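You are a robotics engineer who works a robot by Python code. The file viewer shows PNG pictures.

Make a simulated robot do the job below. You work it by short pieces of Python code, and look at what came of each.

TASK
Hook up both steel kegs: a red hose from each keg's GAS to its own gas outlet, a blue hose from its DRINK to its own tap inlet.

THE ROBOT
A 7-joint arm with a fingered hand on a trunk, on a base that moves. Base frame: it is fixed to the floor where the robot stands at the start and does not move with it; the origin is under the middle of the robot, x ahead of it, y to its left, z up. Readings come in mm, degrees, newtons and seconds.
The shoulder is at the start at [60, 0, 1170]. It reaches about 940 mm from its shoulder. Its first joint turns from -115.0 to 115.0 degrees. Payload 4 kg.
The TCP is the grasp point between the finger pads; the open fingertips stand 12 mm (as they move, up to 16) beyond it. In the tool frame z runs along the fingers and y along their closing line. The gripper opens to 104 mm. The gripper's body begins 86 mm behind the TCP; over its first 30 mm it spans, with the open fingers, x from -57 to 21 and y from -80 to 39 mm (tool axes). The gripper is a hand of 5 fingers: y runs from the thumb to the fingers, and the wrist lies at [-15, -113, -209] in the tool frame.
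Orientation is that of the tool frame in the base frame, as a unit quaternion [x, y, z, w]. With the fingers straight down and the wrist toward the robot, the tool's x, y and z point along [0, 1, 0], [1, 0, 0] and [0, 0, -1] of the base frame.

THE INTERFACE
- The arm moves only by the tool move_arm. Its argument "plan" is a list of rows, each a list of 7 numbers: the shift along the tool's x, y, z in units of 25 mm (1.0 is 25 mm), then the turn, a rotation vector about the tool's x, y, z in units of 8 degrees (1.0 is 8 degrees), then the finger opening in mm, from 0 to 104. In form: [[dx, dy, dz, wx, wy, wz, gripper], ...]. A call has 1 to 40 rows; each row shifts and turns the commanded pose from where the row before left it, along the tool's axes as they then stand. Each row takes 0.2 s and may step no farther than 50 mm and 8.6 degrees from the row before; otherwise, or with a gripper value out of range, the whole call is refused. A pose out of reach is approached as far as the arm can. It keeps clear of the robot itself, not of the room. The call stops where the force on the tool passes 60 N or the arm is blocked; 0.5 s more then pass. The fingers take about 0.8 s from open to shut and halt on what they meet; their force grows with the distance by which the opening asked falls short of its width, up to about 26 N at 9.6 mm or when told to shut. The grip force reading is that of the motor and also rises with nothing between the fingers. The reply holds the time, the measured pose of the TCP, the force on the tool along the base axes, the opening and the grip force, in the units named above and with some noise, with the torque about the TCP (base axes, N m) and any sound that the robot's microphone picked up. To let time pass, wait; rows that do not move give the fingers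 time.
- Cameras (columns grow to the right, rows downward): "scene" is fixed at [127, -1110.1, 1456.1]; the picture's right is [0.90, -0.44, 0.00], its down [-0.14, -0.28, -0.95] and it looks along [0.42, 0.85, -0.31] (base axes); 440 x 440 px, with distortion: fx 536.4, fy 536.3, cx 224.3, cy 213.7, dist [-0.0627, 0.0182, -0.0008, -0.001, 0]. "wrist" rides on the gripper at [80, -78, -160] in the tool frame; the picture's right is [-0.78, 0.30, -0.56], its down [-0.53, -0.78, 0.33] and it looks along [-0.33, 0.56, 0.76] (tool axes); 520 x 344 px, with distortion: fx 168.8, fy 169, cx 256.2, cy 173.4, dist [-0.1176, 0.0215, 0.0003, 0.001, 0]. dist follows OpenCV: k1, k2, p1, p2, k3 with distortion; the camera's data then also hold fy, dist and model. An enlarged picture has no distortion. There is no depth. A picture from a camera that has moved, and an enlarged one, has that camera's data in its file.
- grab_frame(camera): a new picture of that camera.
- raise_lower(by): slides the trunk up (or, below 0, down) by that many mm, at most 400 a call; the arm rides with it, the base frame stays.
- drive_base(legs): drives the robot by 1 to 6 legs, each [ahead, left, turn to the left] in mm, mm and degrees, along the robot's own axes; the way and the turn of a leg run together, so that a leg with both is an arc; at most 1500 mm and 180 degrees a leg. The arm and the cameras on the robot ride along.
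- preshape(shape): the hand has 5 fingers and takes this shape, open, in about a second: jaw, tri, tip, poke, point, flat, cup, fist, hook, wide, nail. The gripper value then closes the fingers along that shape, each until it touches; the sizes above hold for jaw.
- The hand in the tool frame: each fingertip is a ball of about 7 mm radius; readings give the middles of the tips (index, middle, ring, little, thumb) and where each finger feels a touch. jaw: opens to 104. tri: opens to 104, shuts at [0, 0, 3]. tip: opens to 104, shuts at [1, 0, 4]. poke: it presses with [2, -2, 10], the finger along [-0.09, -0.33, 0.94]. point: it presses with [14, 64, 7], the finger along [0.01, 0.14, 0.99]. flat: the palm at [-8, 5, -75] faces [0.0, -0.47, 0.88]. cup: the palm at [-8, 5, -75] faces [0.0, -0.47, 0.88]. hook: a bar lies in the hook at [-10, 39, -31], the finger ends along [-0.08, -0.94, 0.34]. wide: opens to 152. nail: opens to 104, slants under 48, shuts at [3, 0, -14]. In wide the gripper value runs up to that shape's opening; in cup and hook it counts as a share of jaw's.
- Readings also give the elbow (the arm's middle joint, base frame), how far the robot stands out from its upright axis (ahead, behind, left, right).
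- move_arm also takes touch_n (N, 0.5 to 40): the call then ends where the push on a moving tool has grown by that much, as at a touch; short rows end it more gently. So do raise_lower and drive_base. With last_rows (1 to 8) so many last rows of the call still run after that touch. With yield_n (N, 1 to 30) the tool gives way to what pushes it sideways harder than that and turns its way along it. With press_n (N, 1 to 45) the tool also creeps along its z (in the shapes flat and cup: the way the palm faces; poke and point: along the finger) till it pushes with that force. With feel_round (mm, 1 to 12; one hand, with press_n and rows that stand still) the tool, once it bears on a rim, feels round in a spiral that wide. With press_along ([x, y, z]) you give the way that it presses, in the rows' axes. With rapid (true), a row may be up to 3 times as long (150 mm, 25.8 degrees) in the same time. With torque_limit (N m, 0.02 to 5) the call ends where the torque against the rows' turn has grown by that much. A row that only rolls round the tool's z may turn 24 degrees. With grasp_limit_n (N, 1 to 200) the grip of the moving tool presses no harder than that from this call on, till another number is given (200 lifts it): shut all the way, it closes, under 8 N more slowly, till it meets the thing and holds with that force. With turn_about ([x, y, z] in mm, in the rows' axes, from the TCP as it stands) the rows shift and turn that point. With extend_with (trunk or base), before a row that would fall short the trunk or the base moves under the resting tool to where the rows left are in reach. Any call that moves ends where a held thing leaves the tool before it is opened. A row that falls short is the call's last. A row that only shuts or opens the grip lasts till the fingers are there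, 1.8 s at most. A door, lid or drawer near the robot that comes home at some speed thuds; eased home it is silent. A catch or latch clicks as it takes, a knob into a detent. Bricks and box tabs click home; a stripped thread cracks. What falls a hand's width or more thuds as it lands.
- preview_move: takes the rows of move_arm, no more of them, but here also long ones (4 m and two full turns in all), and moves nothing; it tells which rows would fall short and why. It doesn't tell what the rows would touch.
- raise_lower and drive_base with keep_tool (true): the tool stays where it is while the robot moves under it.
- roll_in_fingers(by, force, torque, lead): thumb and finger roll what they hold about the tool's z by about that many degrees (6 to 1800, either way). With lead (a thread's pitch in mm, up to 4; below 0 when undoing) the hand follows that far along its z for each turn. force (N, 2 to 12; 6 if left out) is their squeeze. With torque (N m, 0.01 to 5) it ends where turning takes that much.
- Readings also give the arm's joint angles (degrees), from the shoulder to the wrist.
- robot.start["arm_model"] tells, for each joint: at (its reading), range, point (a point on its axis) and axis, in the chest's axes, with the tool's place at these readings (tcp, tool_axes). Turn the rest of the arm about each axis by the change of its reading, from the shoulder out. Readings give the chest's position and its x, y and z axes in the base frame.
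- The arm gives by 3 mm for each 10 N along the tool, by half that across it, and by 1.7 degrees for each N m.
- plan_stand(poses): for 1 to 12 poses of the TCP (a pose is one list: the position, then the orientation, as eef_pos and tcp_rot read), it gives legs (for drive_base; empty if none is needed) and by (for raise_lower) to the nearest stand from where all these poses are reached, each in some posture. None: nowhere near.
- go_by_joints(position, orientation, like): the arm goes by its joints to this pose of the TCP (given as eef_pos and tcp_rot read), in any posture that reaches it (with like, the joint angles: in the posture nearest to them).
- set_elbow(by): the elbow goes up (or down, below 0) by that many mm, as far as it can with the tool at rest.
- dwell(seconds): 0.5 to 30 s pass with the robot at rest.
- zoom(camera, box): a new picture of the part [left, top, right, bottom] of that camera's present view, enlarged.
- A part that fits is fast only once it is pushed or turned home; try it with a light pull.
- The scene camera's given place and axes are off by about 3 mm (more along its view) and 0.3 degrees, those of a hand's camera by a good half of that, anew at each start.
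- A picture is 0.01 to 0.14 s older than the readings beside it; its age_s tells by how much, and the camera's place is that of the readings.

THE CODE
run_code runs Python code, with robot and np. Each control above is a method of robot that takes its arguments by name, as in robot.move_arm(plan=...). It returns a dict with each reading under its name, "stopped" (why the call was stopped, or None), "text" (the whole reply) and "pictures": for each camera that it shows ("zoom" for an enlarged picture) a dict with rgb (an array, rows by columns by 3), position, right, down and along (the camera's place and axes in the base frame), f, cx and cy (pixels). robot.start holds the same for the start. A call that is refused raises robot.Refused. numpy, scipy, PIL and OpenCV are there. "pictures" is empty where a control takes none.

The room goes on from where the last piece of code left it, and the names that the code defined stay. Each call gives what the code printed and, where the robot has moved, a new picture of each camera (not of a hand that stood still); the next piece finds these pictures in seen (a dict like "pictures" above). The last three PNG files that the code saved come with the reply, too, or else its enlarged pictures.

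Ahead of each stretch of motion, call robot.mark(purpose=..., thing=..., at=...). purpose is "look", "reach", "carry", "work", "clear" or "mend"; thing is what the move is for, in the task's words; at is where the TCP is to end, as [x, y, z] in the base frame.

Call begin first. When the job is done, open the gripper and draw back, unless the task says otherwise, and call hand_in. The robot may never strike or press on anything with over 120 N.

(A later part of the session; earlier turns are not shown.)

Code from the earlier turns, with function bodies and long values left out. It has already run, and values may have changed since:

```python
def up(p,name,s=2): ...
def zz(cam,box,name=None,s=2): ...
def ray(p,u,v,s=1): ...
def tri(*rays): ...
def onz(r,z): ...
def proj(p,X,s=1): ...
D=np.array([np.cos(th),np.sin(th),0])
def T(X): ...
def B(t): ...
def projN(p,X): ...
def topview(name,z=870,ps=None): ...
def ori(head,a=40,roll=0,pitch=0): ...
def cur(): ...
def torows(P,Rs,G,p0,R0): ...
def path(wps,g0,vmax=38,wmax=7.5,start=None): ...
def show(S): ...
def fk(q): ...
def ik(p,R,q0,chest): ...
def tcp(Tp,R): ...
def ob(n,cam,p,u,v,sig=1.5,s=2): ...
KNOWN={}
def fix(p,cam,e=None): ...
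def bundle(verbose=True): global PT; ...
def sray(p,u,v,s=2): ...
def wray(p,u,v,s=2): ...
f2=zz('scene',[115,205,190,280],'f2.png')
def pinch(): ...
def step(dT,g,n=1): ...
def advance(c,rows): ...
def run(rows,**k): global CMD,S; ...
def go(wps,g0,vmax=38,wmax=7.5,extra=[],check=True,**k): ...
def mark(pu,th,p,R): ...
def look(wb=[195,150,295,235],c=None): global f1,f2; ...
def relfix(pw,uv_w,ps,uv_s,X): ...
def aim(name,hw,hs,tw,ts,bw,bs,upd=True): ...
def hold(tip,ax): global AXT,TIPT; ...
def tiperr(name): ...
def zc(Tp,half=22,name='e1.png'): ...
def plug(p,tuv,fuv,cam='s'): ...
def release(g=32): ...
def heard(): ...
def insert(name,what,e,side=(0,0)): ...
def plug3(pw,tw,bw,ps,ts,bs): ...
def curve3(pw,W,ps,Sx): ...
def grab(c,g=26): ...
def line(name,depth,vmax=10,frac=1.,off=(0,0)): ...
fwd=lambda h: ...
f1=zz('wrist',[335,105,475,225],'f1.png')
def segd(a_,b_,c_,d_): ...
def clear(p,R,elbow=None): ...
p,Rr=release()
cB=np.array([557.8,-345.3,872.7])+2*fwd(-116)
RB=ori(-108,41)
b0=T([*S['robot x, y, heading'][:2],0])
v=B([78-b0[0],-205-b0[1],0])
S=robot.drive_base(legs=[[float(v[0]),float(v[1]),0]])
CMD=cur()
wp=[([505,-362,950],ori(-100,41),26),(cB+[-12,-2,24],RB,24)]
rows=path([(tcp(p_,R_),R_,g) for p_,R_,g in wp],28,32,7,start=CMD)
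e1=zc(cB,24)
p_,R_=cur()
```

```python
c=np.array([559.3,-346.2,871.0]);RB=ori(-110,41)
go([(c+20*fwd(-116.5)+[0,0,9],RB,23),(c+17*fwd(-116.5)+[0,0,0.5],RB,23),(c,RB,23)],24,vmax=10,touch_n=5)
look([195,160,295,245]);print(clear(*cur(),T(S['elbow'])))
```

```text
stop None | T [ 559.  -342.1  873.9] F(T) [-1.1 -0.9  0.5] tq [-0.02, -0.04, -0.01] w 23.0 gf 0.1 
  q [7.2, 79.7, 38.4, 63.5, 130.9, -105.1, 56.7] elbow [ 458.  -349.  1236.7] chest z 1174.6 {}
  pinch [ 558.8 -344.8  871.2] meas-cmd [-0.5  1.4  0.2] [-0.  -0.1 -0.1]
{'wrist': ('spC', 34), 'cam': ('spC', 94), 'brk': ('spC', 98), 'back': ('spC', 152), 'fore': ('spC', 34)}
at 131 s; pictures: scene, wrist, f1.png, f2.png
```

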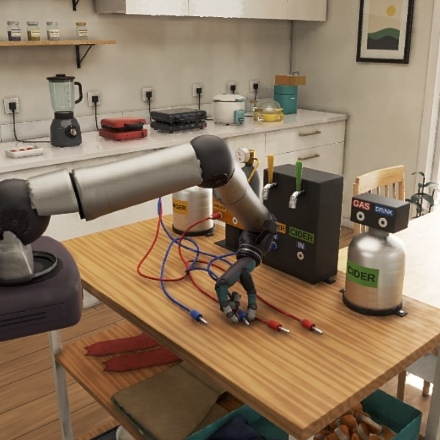

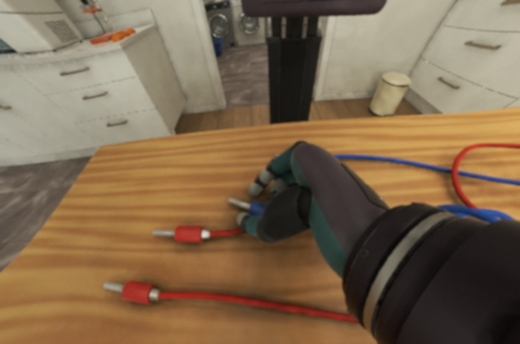

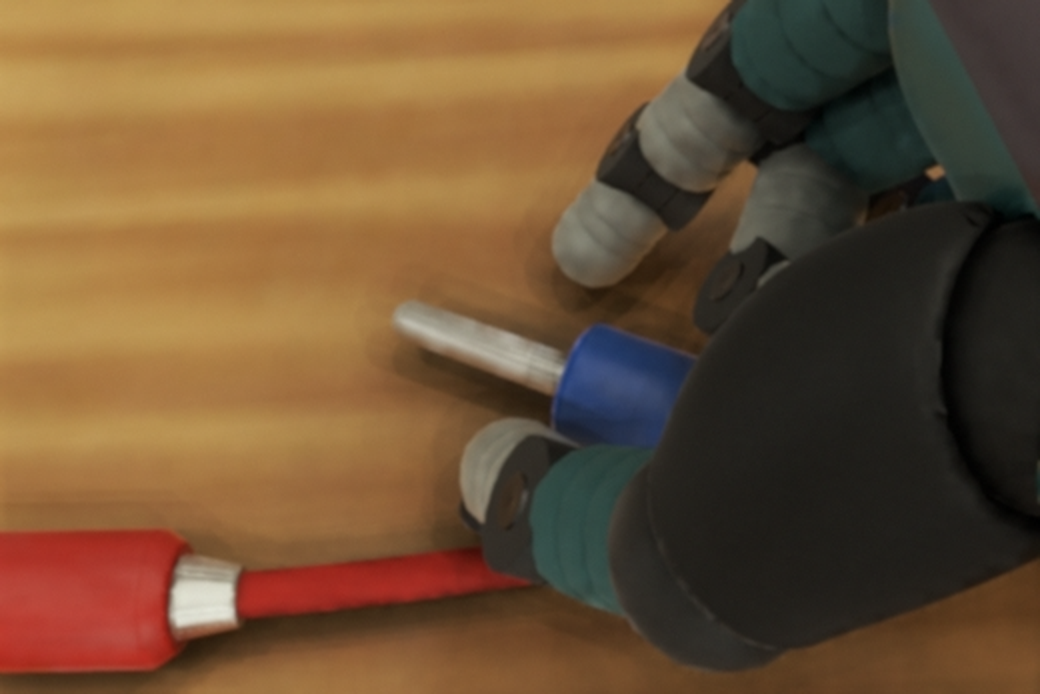

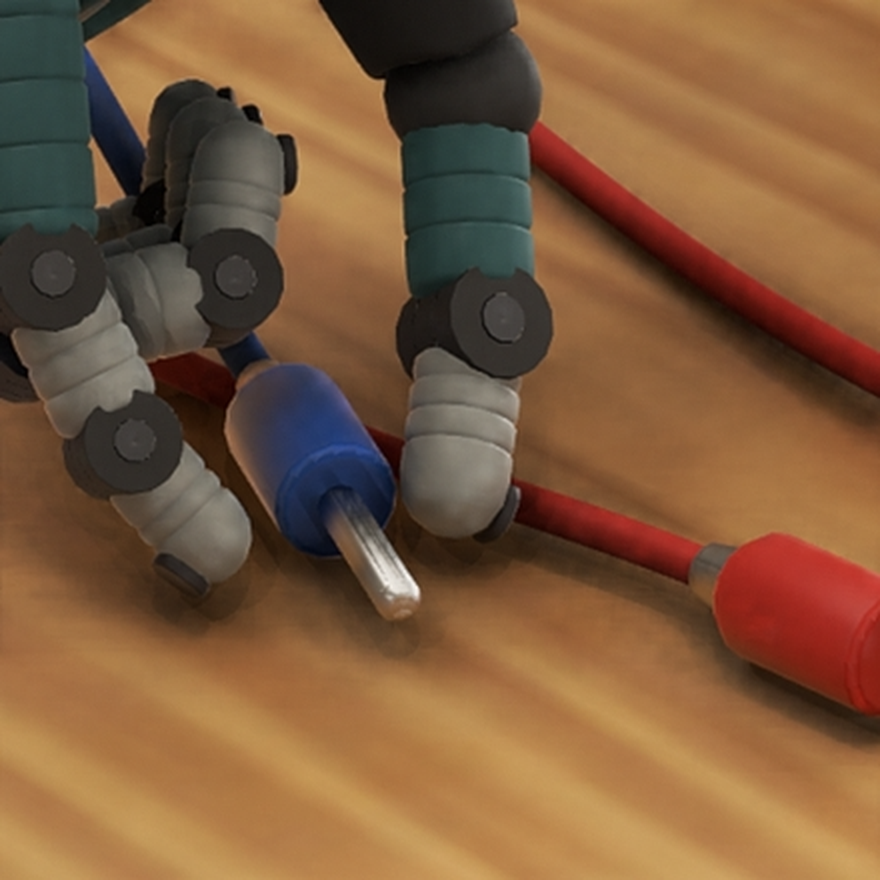

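```python
c,hd,pt=plug3(f1,(412,321),(558,371),f2,(400,597),(255,376))
print('red',[T(onz(wray(f1,*q),z)) for q,z in (((240,595),869.9),((360,586),867),((490,568),865))],[T(onz(sray(f2,*q),865)) for q in ((190,372),(385,448),(540,510))])
print(S['text'][-700:])
e1=zz('scene',[195,255,265,325],'e1.png');f3=zz('wrist',[300,130,520,260],'f3.png')
for a_,h_ in ((41,-110),(33,-108),(33,-104),(36,-105)):
    R=ori(h_,a_);print(a_,h_,clear(tcp(c,R),R,T(S['elbow'])))
```

```text
tip [ 550.9 -368.   870.1] [0.1, 0.1] len 65.6 head -115.2 pitch -0.1 centre [ 568.8 -330.   870.2]
red [array([ 590. , -389.7,  869.9]), array([ 589.1, -374.1,  867. ]), array([ 587.4, -356.6,  865. ])] [array([ 579.3, -294.3,  865. ]), array([ 584.9, -329.7,  865. ]), array([ 589. , -357.2,  865. ])]
30.5
eef_pos: [628.5, -185.8, 873.9]
tcp_rot: [-0.632, 0.691, -0.237, -0.258]
force: [-0.8, -1.1, 0.5]
torque: [-0.02, -0.04, -0.01]
gripper_width: 23.0
gripper_force: 0.1
shape: tip
fingertips: [[1.0, 19.1, 3.8], [-8.3, -3.3, -47.2], [-24.9, -6.2, -55.4], [-35.2, -8.0, -62.0], [0.1, -20.2, 2.5]]
joint angles: [7.2, 79.7, 38.4, 63.5, 130.9, -105.1, 56.7]
elbow: [532.7, -218.6, 1236.7]
joints allow a turn about the tool's z of: [140.0, -240.0]
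trunk travel left (down, up): [-754.0, 236.0]
robot x, y, heading: [131.4, -178.0, 0.3]
stands out: [691.0, 276.0, 276.0, 276.0]
chest position: [134.0, -176.5, 1174.6]
chest axes: [[1.0, 0.0052, -0.0021], [-0.0052, 1.0, -0.0007], [0.0021, 0.0007, 1.0]]
41 -110 {'wrist': ('spG', 25), 'cam': ('spC', 80), 'brk': ('spC', 89), 'back': ('spC', 145), 'fore': ('spG', 25)}
33 -108 {'wrist': ('spC', 26), 'cam': ('spC', 96), 'brk': ('spC', 93), 'back': ('spC', 145), 'fore': ('spC', 26)}
33 -104 {'wrist': ('spG', 32), 'cam': ('spC', 93), 'brk': ('spC', 97), 'back': ('spC', 148), 'fore': ('spG', 32)}
36 -105 {'wrist': ('spG', 28), 'cam': ('spC', 88), 'brk': ('spC', 95), 'back': ('spC', 148), 'fore': ('spG', 28)}
at 131 s; pictures: e1.png, f3.png
```

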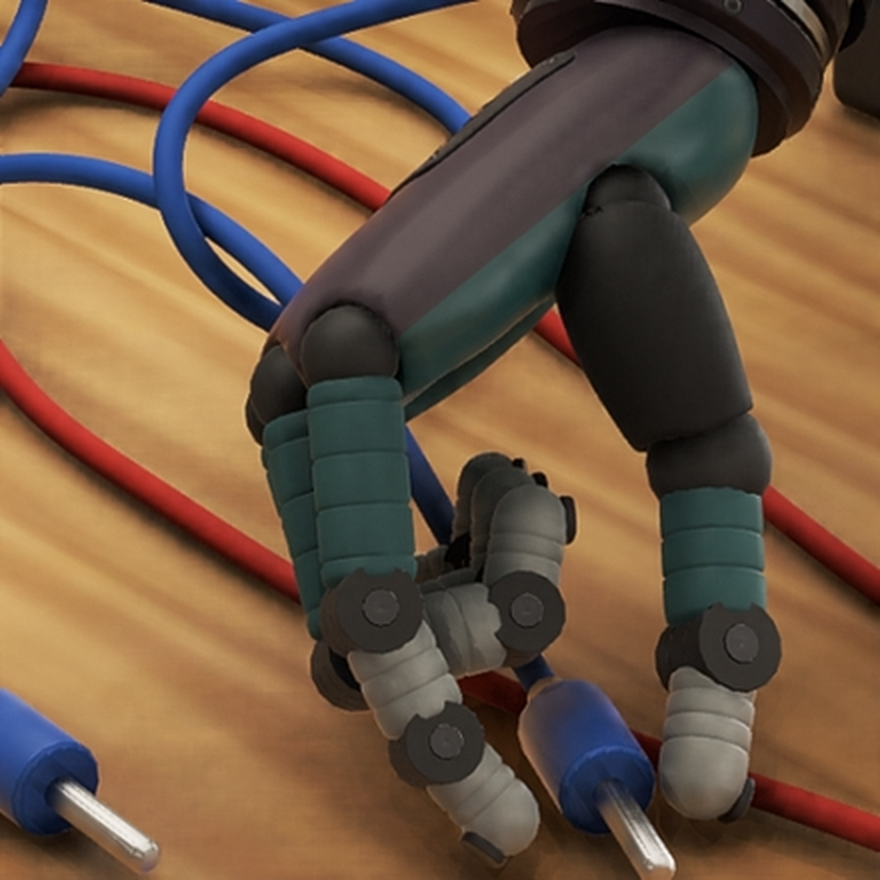

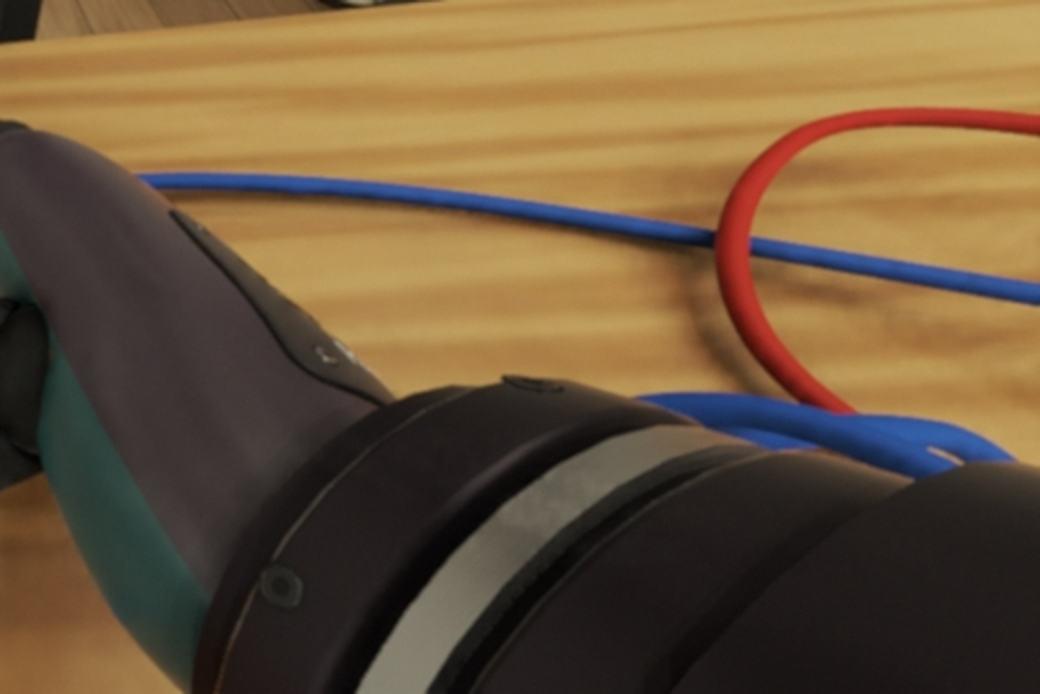

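```python
p0=pinch();c=np.array([568.6,-330.6,870.8]);dd=T(CMD[0]-cur()[0])
wp=[(p0+dd+[0,0,0.3],ori(-107,31),24),(c+dd-1.5*fwd(-115),ori(-106,31),24)]
rows=path([(tcp(p_,R_),R_,g) for p_,R_,g in wp],23,8,5,start=CMD)
print([clear(*advance(CMD,rows[:k]))['wrist'] for k in range(1,len(rows)+1)])
mark('mend','second blue hose, first plug',c,ori(-106,31))
go(wp,23,vmax=8,wmax=5,touch_n=5)
look([195,160,295,245])
```

```text
[('spC', 31), ('spC', 28), ('spC', 27), ('spC', 27), ('spC', 27), ('spC', 27), ('spC', 27)]
stop None | T [ 569.2 -327.5  874.4] F(T) [-0.8 -0.7  0.3] tq [0.04, -0.02, 0.03] w 25.3 gf 0.1 
  q [9.8, 77.6, 42.2, 66.6, 131.1, -101.1, 50.3] elbow [ 451.1 -366.  1248.4] chest z 1174.6 {}
  pinch [ 569.3 -329.7  871.3] meas-cmd [-0.4  1.   0.8] [ 0.2 -0.  -0.2]
at 133 s; pictures: scene, wrist, f1.png, f2.png
```

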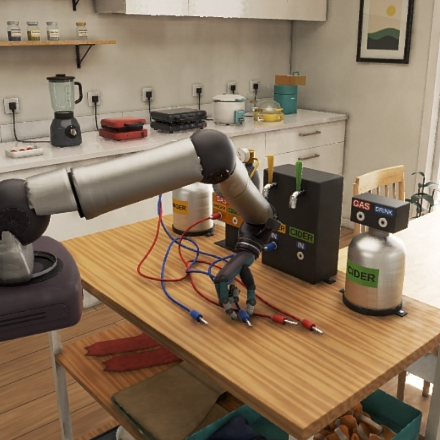

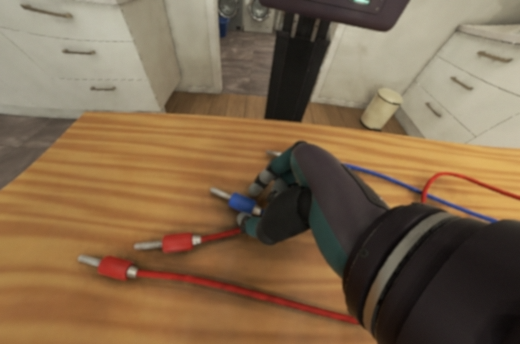

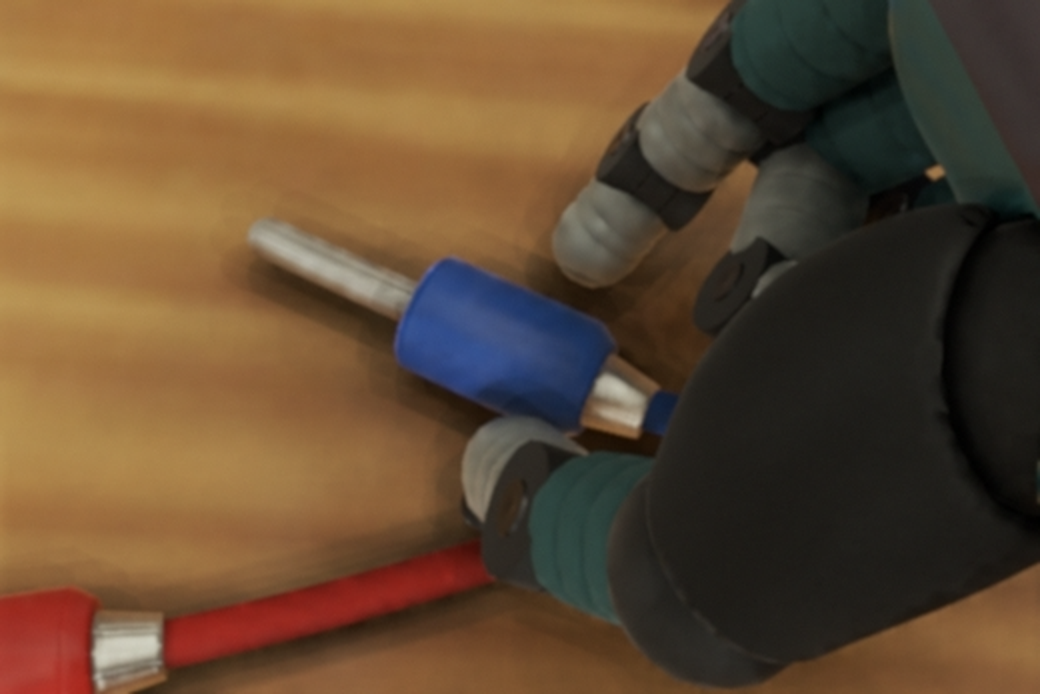

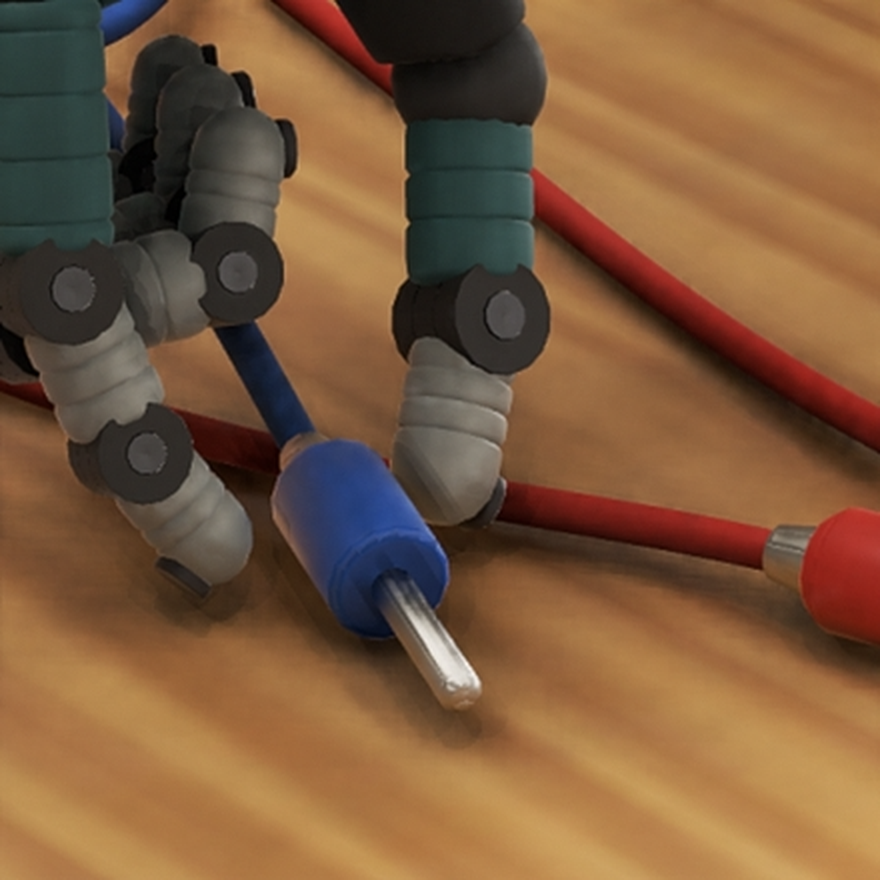

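```python
c,hd,pt=plug3(f1,(267,238),(650,408),f2,(459,686),(299,447))
dd=T(CMD[0]-cur()[0]);cg=c-1.5*fwd(hd);cg[2]=870.5
wp=[(cg+dd,ori(-107,32),24),(cg+dd,ori(-110,39),22)]
rows=path([(tcp(p_,R_),R_,g) for p_,R_,g in wp],24,8,5,start=CMD)
print([clear(*advance(CMD,rows[:k]))['wrist'] for k in range(1,len(rows)+1)])
run(rows+[[0,0,0,0,0,0,15]]+[[0,0,0,0,0,0,0]]*2)
look([195,160,295,245])
```

```text
tip [ 551.2 -376.5  869.6] [0.1, 0.1] len 65.8 head -113.5 pitch -2.7 centre [ 567.9 -338.   871.5]
[('spC', 25), ('spC', 23), ('spC', 24), ('spC', 26), ('spC', 27)]
stop None | T [ 569.4 -333.8  872.9] F(T) [-0.1 -0.2  0.5] tq [0.0, -0.02, 0.02] w 11.7 gf 24.0 
  q [6.4, 80.2, 39.2, 61.4, 131.5, -105.4, 55.0] elbow [ 459.  -343.7 1232.5] chest z 1174.6 {'touch': [[1.2, 8.5, 3.9], None, None, None, [-0.5, -9.0, 3.1]]}
  pinch [ 569.2 -336.4  870.1] meas-cmd [0.3 1.2 0.4] [0.3 0.2 0.2]
at 136 s; pictures: scene, wrist, f1.png, f2.png
```

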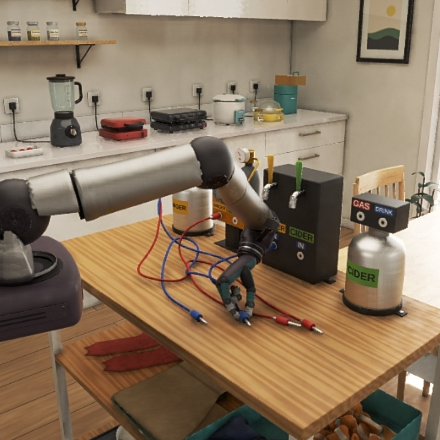

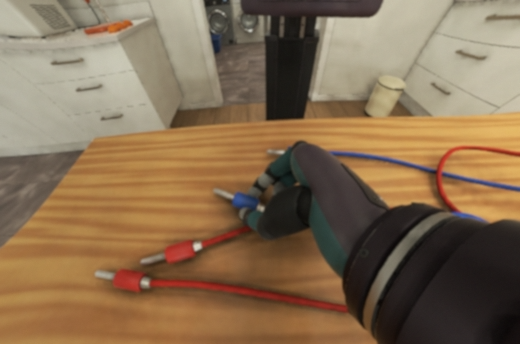

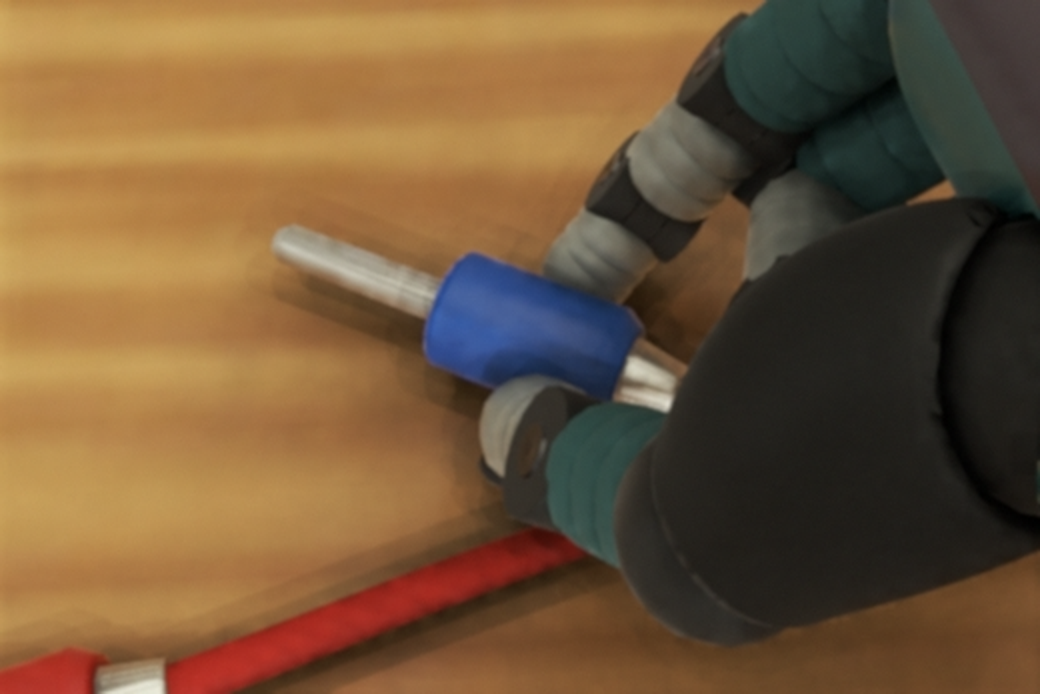

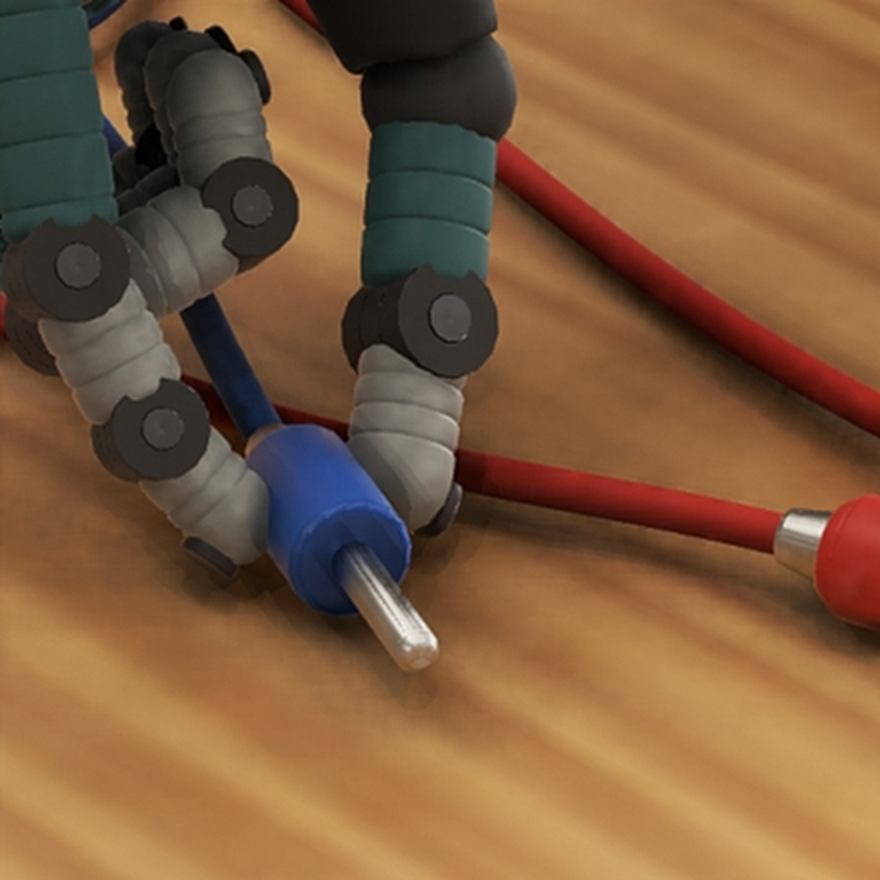

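```python
sock=T(PT['inC']);Rk=ori(1,39,28,-1)
wp=[([558,-344,888],ori(-103,39),0),([585,-348,935],ori(-65,39,3),0),([660,-303,945],ori(-15,39,18),0),(sock+[-95,0,4],ori(0,39,28,-1),0),(sock-[60,0,0],Rk,0)]
rows=path([(tcp(p_,R_),R_,g) for p_,R_,g in wp],0,26,6.5,start=CMD)
cl=[min(clear(*advance(CMD,rows[:k])).values(),key=lambda x:x[1]) for k in range(1,len(rows)+1)];print(cl,clear(tcp(sock-[13,0,0],Rk),Rk))
if min(x[1] for x in cl)>=20:
    mark('carry','blue hose plug to the CIDER tap inlet',sock-[60,0,0],Rk)
    go(wp,0,vmax=26,wmax=6.5)
g1=zz('scene',[150,200,330,360],'g1.png');look()
```

```text
[('spG', 32), ('spG', 36), ('spG', 39), ('spG', 46), ('spG', 56), ('spG', 67), ('spG', 79), ('spG', 92), ('spC', 95), ('spC', 98), ('spG', 99), ('spG', 95), ('spG', 93), ('spG', 93), ('spG', 93), ('spG', 94), ('spG', 95), ('spG', 92), ('spG', 87), ('spC', 76), ('spC', 63), ('spC', 57)] {'wrist': ('spG', 56), 'cam': ('spG', 39), 'brk': ('spG', 54), 'back': ('spC', 31)}
stop None | T [ 754.9 -279.5  934.3] F(T) [-0.3  0.3 -0.2] tq [-0.01, 0.0, 0.02] w 10.9 gf 25.7 
  q [-9.4, 68.2, 26.0, 87.4, 63.7, -83.7, -0.2] elbow [ 464.2 -252.1 1304.6] chest z 1173.3 {'touch': [[1.1, 8.7, 4.4], None, None, None, [-1.9, -9.3, 3.0]]}
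  pinch [ 757.3 -280.1  931.5] meas-cmd [-1.5  1.9  1.8] [-0.1 -0.1  0.3]
at 142 s; pictures: scene, wrist, g1.png, f1.png, f2.png
```

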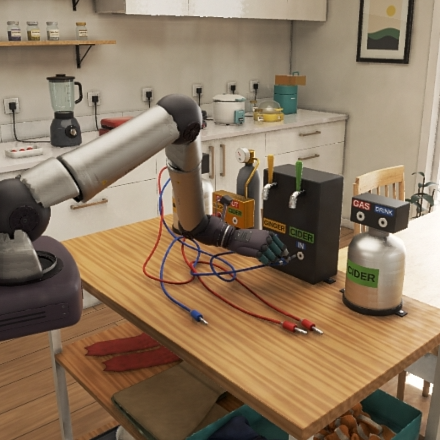

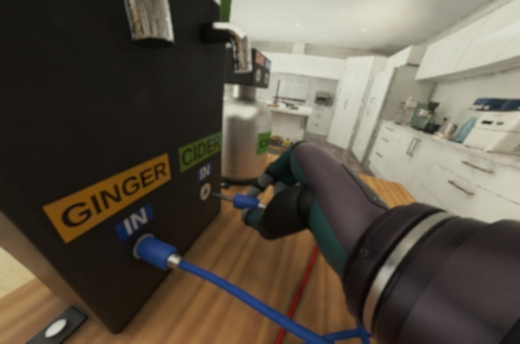

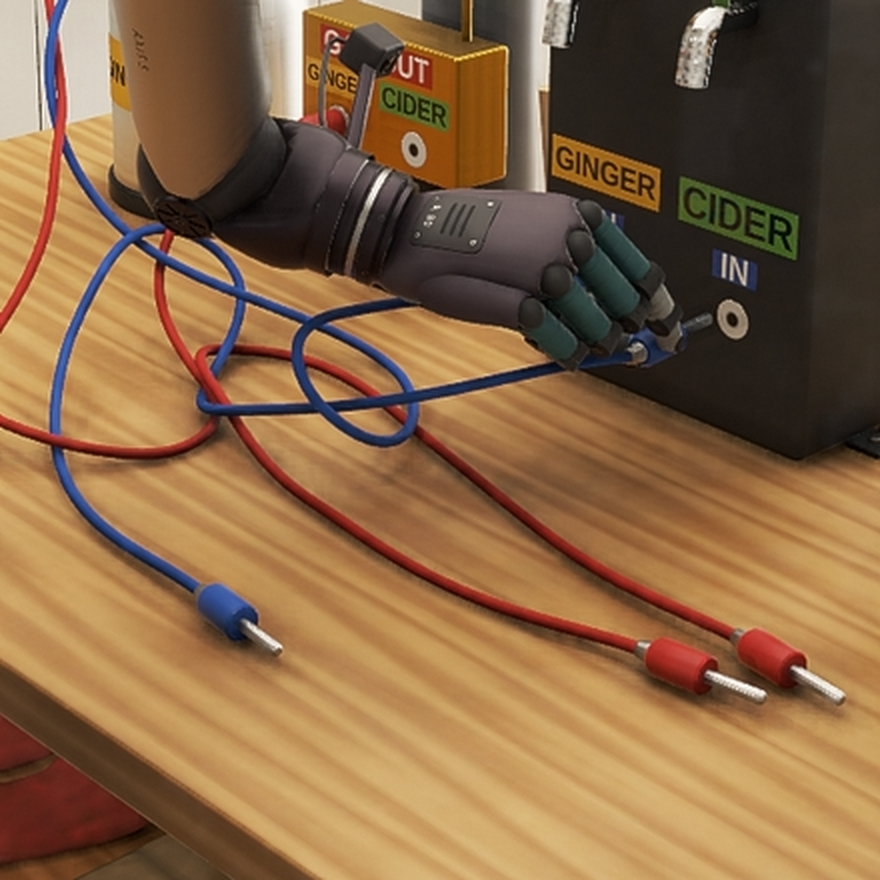

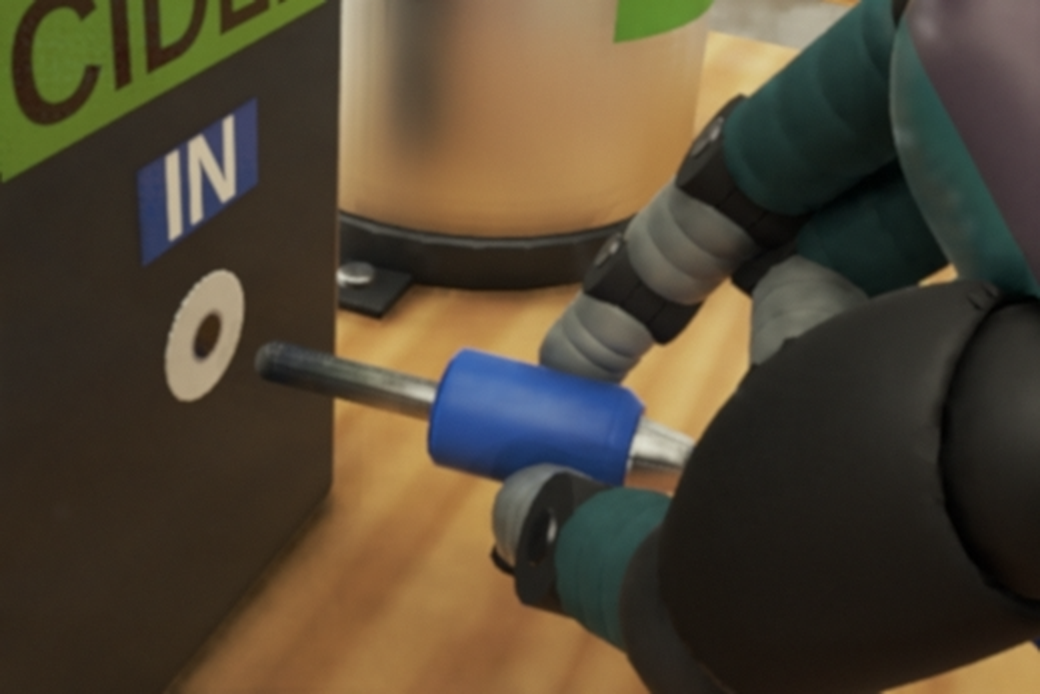

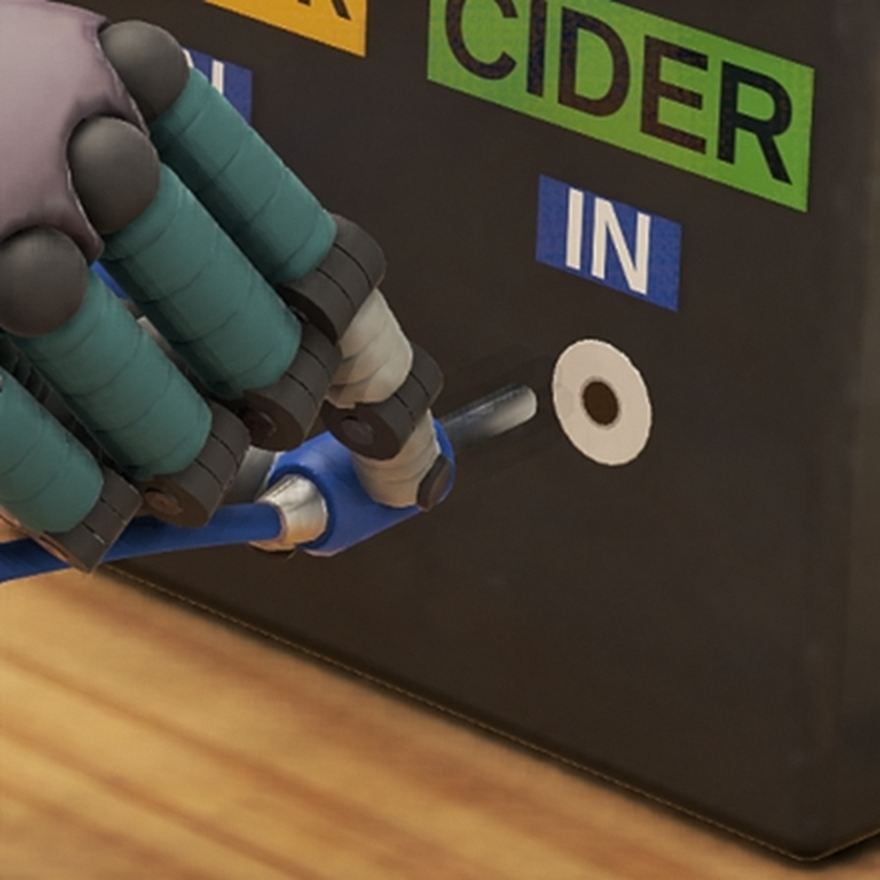

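```python
tip,ax=aim('inC',(206,335),(601,403),(274,361),(519,404),(680,458),(270,522));hold(tip,ax)
rows=line('inC',-5,frac=0.7);pe,Re=advance(CMD,rows);print(clear(pe+D*38,Re))
run(rows);tiperr('inC');look()
```

```text
err [-1.84, 1.28, 5.36, -0.1, 0.16, 0.08] [0.44, 0.83, -1.17, -0.01, 0.3, 0.03] rms 0.6471201590741499
hole [ 818.4 -282.2  928.8] tip [ 803.5 -277.6  931.2] [0.1, 0.1] tip-hole [-14.9   4.6   2.4] tip-pinch [46.2  2.5 -0.3] yaw 4.6 pitch 0.5
{'wrist': ('spG', 52), 'cam': ('box', 30), 'brk': ('box', 46), 'back': ('spC', 33)}
stop None | T [ 766.1 -281.7  931.2] F(T) [ 0.5 -0.6 -0.2] tq [-0.03, 0.0, -0.02] w 10.6 gf 26.0 
  q [-10.1, 70.2, 26.4, 82.3, 66.4, -84.6, -2.8] elbow [ 463.3 -243.9 1294.5] chest z 1173.3 {'touch': [[0.9, 8.8, 3.8], None, None, None, [-1.6, -8.7, 2.8]]}
  pinch [ 768.5 -282.4  928.4] meas-cmd [-0.1  1.7  0.9] [-0.1 -0.1  0.1]
  tip-hole [-3.7 -0.5 -1. ] yaw 1.2 pitch 0.1
at 144 s; pictures: scene, wrist, f1.png, f2.png
```

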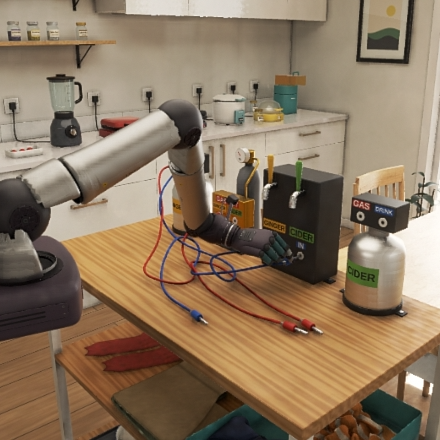

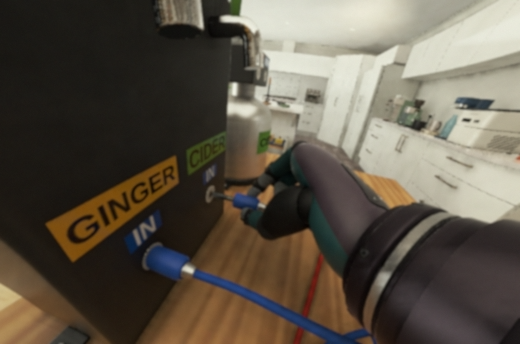

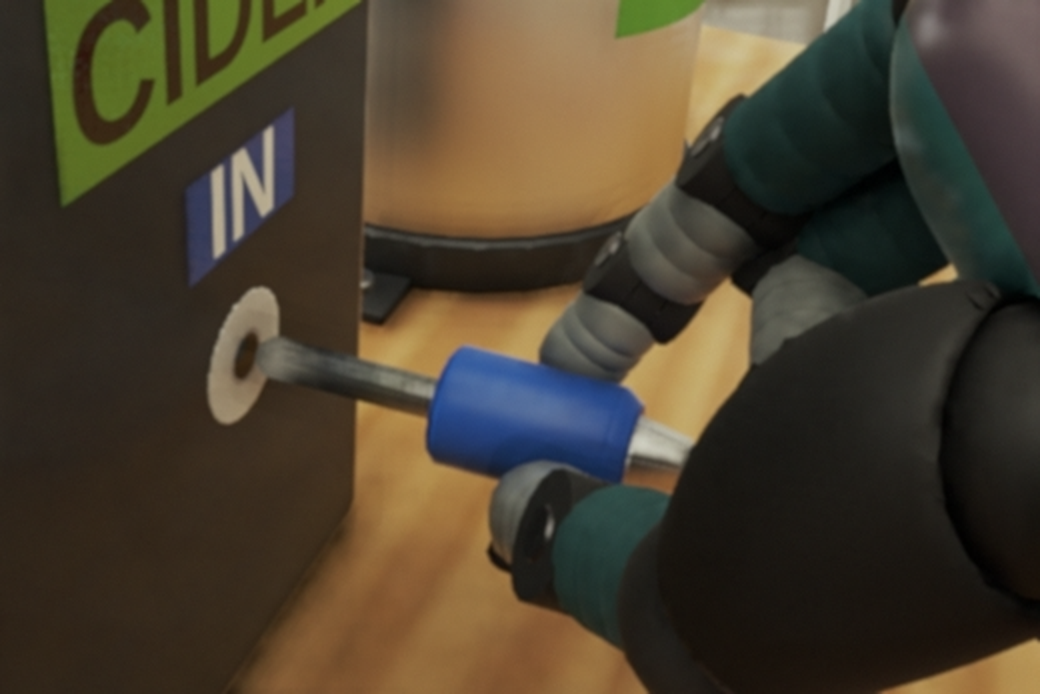

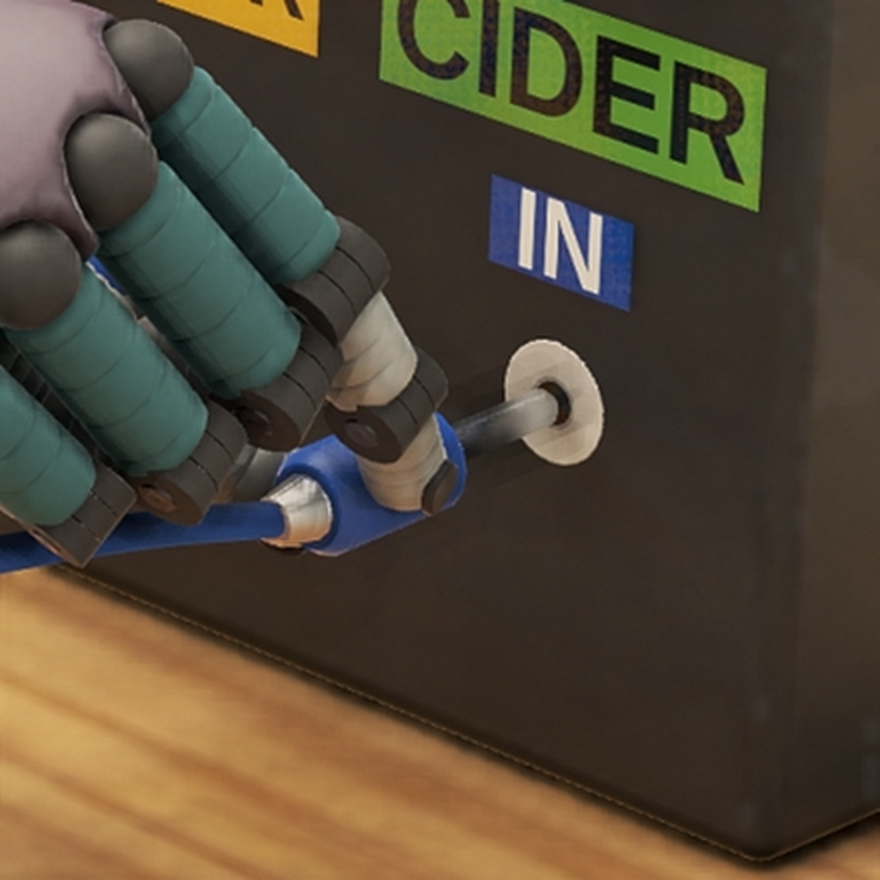

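```python
tip,ax=aim('inC',(244,356),(554,403),(274,357),(538,408),(680,456),(275,520),upd=False);hold(tip,ax)
e=T(tip-PT['inC'])
print(insert('inC','blue hose plug into the CIDER tap inlet',e*[1,0.9,0.9]));look()
topview('top.png')
```

```text
hole [ 818.4 -282.2  928.8] tip [ 813.8 -282.9  929.4] [0.1, 0.1] tip-hole [-4.7 -0.7  0.6] tip-pinch [45.3 -0.5  1. ] yaw 1.5 pitch 0.6
stop None | T [ 781.2 -282.1  931.3] F(T) [-6.7  1.4  0.6] tq [-0.01, 0.0, -0.05] w 10.6 gf 25.8 
  q [-10.5, 71.4, 26.3, 78.7, 66.6, -83.7, -5.1] elbow [ 471.4 -246.9 1286.9] chest z 1175.2 {'touch': [[-0.3, 9.2, 4.1], None, None, None, [-1.5, -9.2, 3.4]]}
  pinch [ 783.6 -282.9  928.5] meas-cmd [-1.7  0.7  1.5] [ 0.1 -0.   0.3]
  tip-hole [10.4 -1.   0.7] yaw 1.7 pitch 0.6
stop None | T [ 801.7 -278.9  932. ] F(T) [-21.4   2.7   2.6] tq [0.02, 0.0, -0.19] w 10.7 gf 26.5 
  q [-11.5, 73.5, 26.2, 72.4, 67.2, -82.5, -8.9] elbow [ 474.3 -240.7 1274.4] chest z 1174.4 {'touch': [[0.5, 9.7, 3.6], None, None, None, [-4.4, -8.0, 2.9]]}
  pinch [ 804.1 -279.7  929.2] meas-cmd [-7.7  4.   2.2] [ 0.1  0.1 -0.4]
  tip-hole [30.9  1.7  1.3] yaw 1.0 pitch 0.5
['heard: snap']
stop None | T [ 798.1 -280.1  930.5] F(T) [6.7 1.9 0.5] tq [-0.02, -0.01, -0.03] w 10.5 gf 26.0 
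  q [-11.0, 72.4, 26.1, 75.1, 66.5, -82.6, -7.1] elbow [ 474.5 -243.7 1281.6] chest z 1174.9 {'touch': [[0.8, 8.4, 3.9], None, None, None, [-1.4, -8.3, 3.2]]}
  pinch [ 800.5 -280.9  927.7] meas-cmd [2.5 2.9 0.7] [ 0.1 -0.1  0.3]
  tip-hole [27.3  1.1 -0.1] yaw 1.7 pitch 0.7
[]
True
at 149 s; pictures: scene, wrist, f1.png, f2.png, top.png
```

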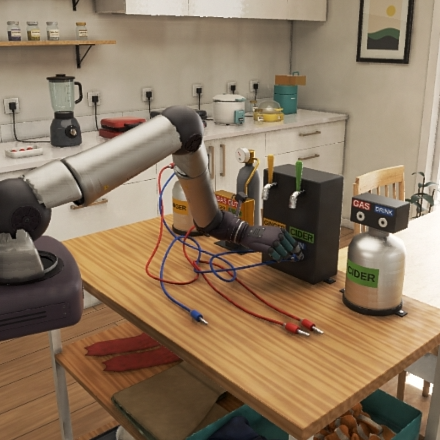

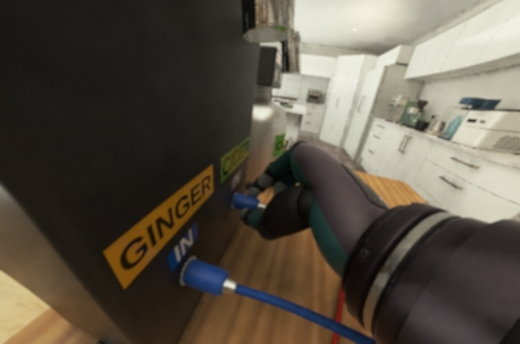

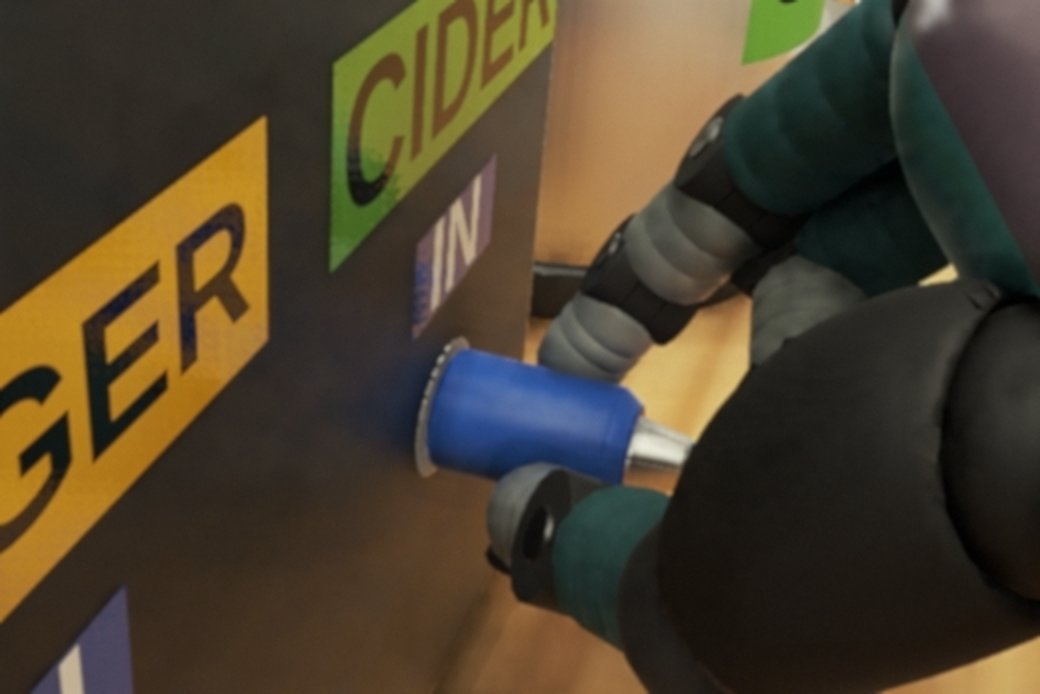

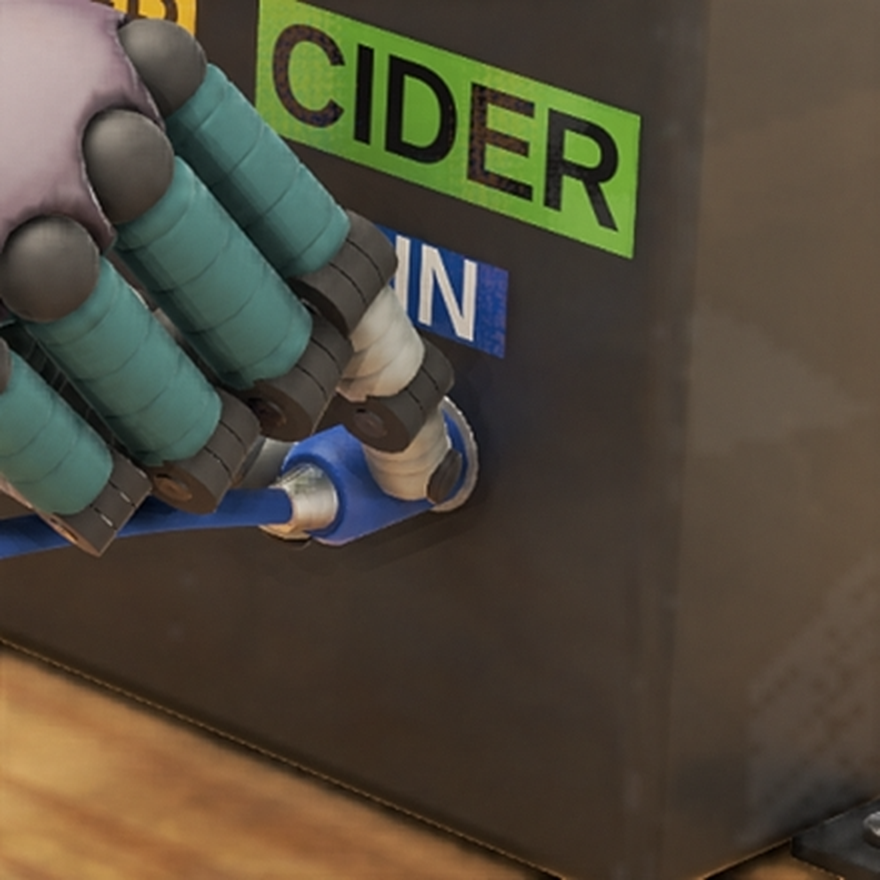

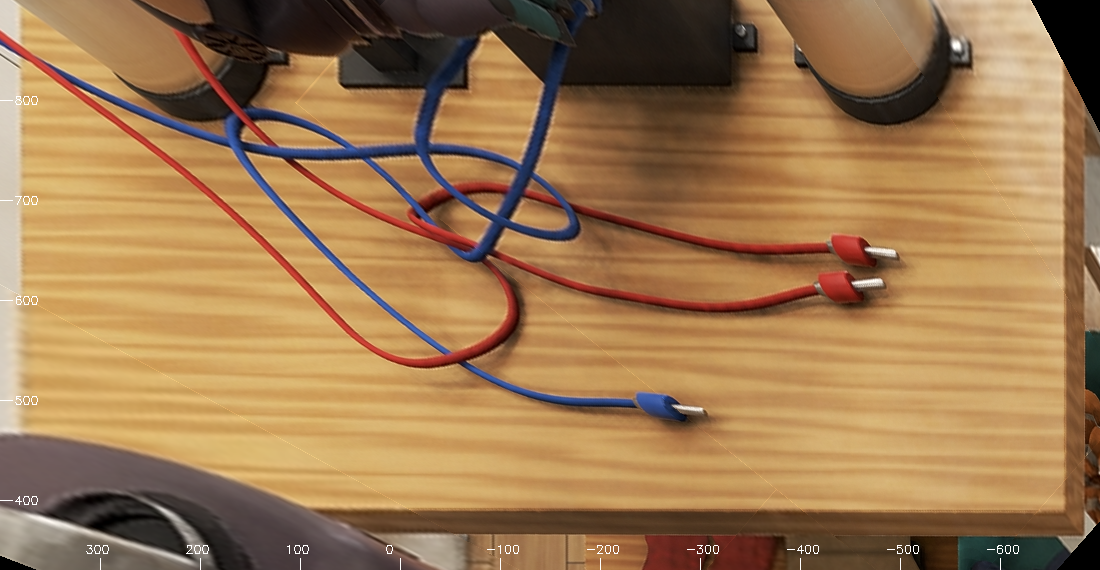

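```python
e1=zc([632,-452,870],26);g1=zz('scene',[140,200,280,340],'g1.png')
```

```text
at 149 s; pictures: e1.png, g1.png
```

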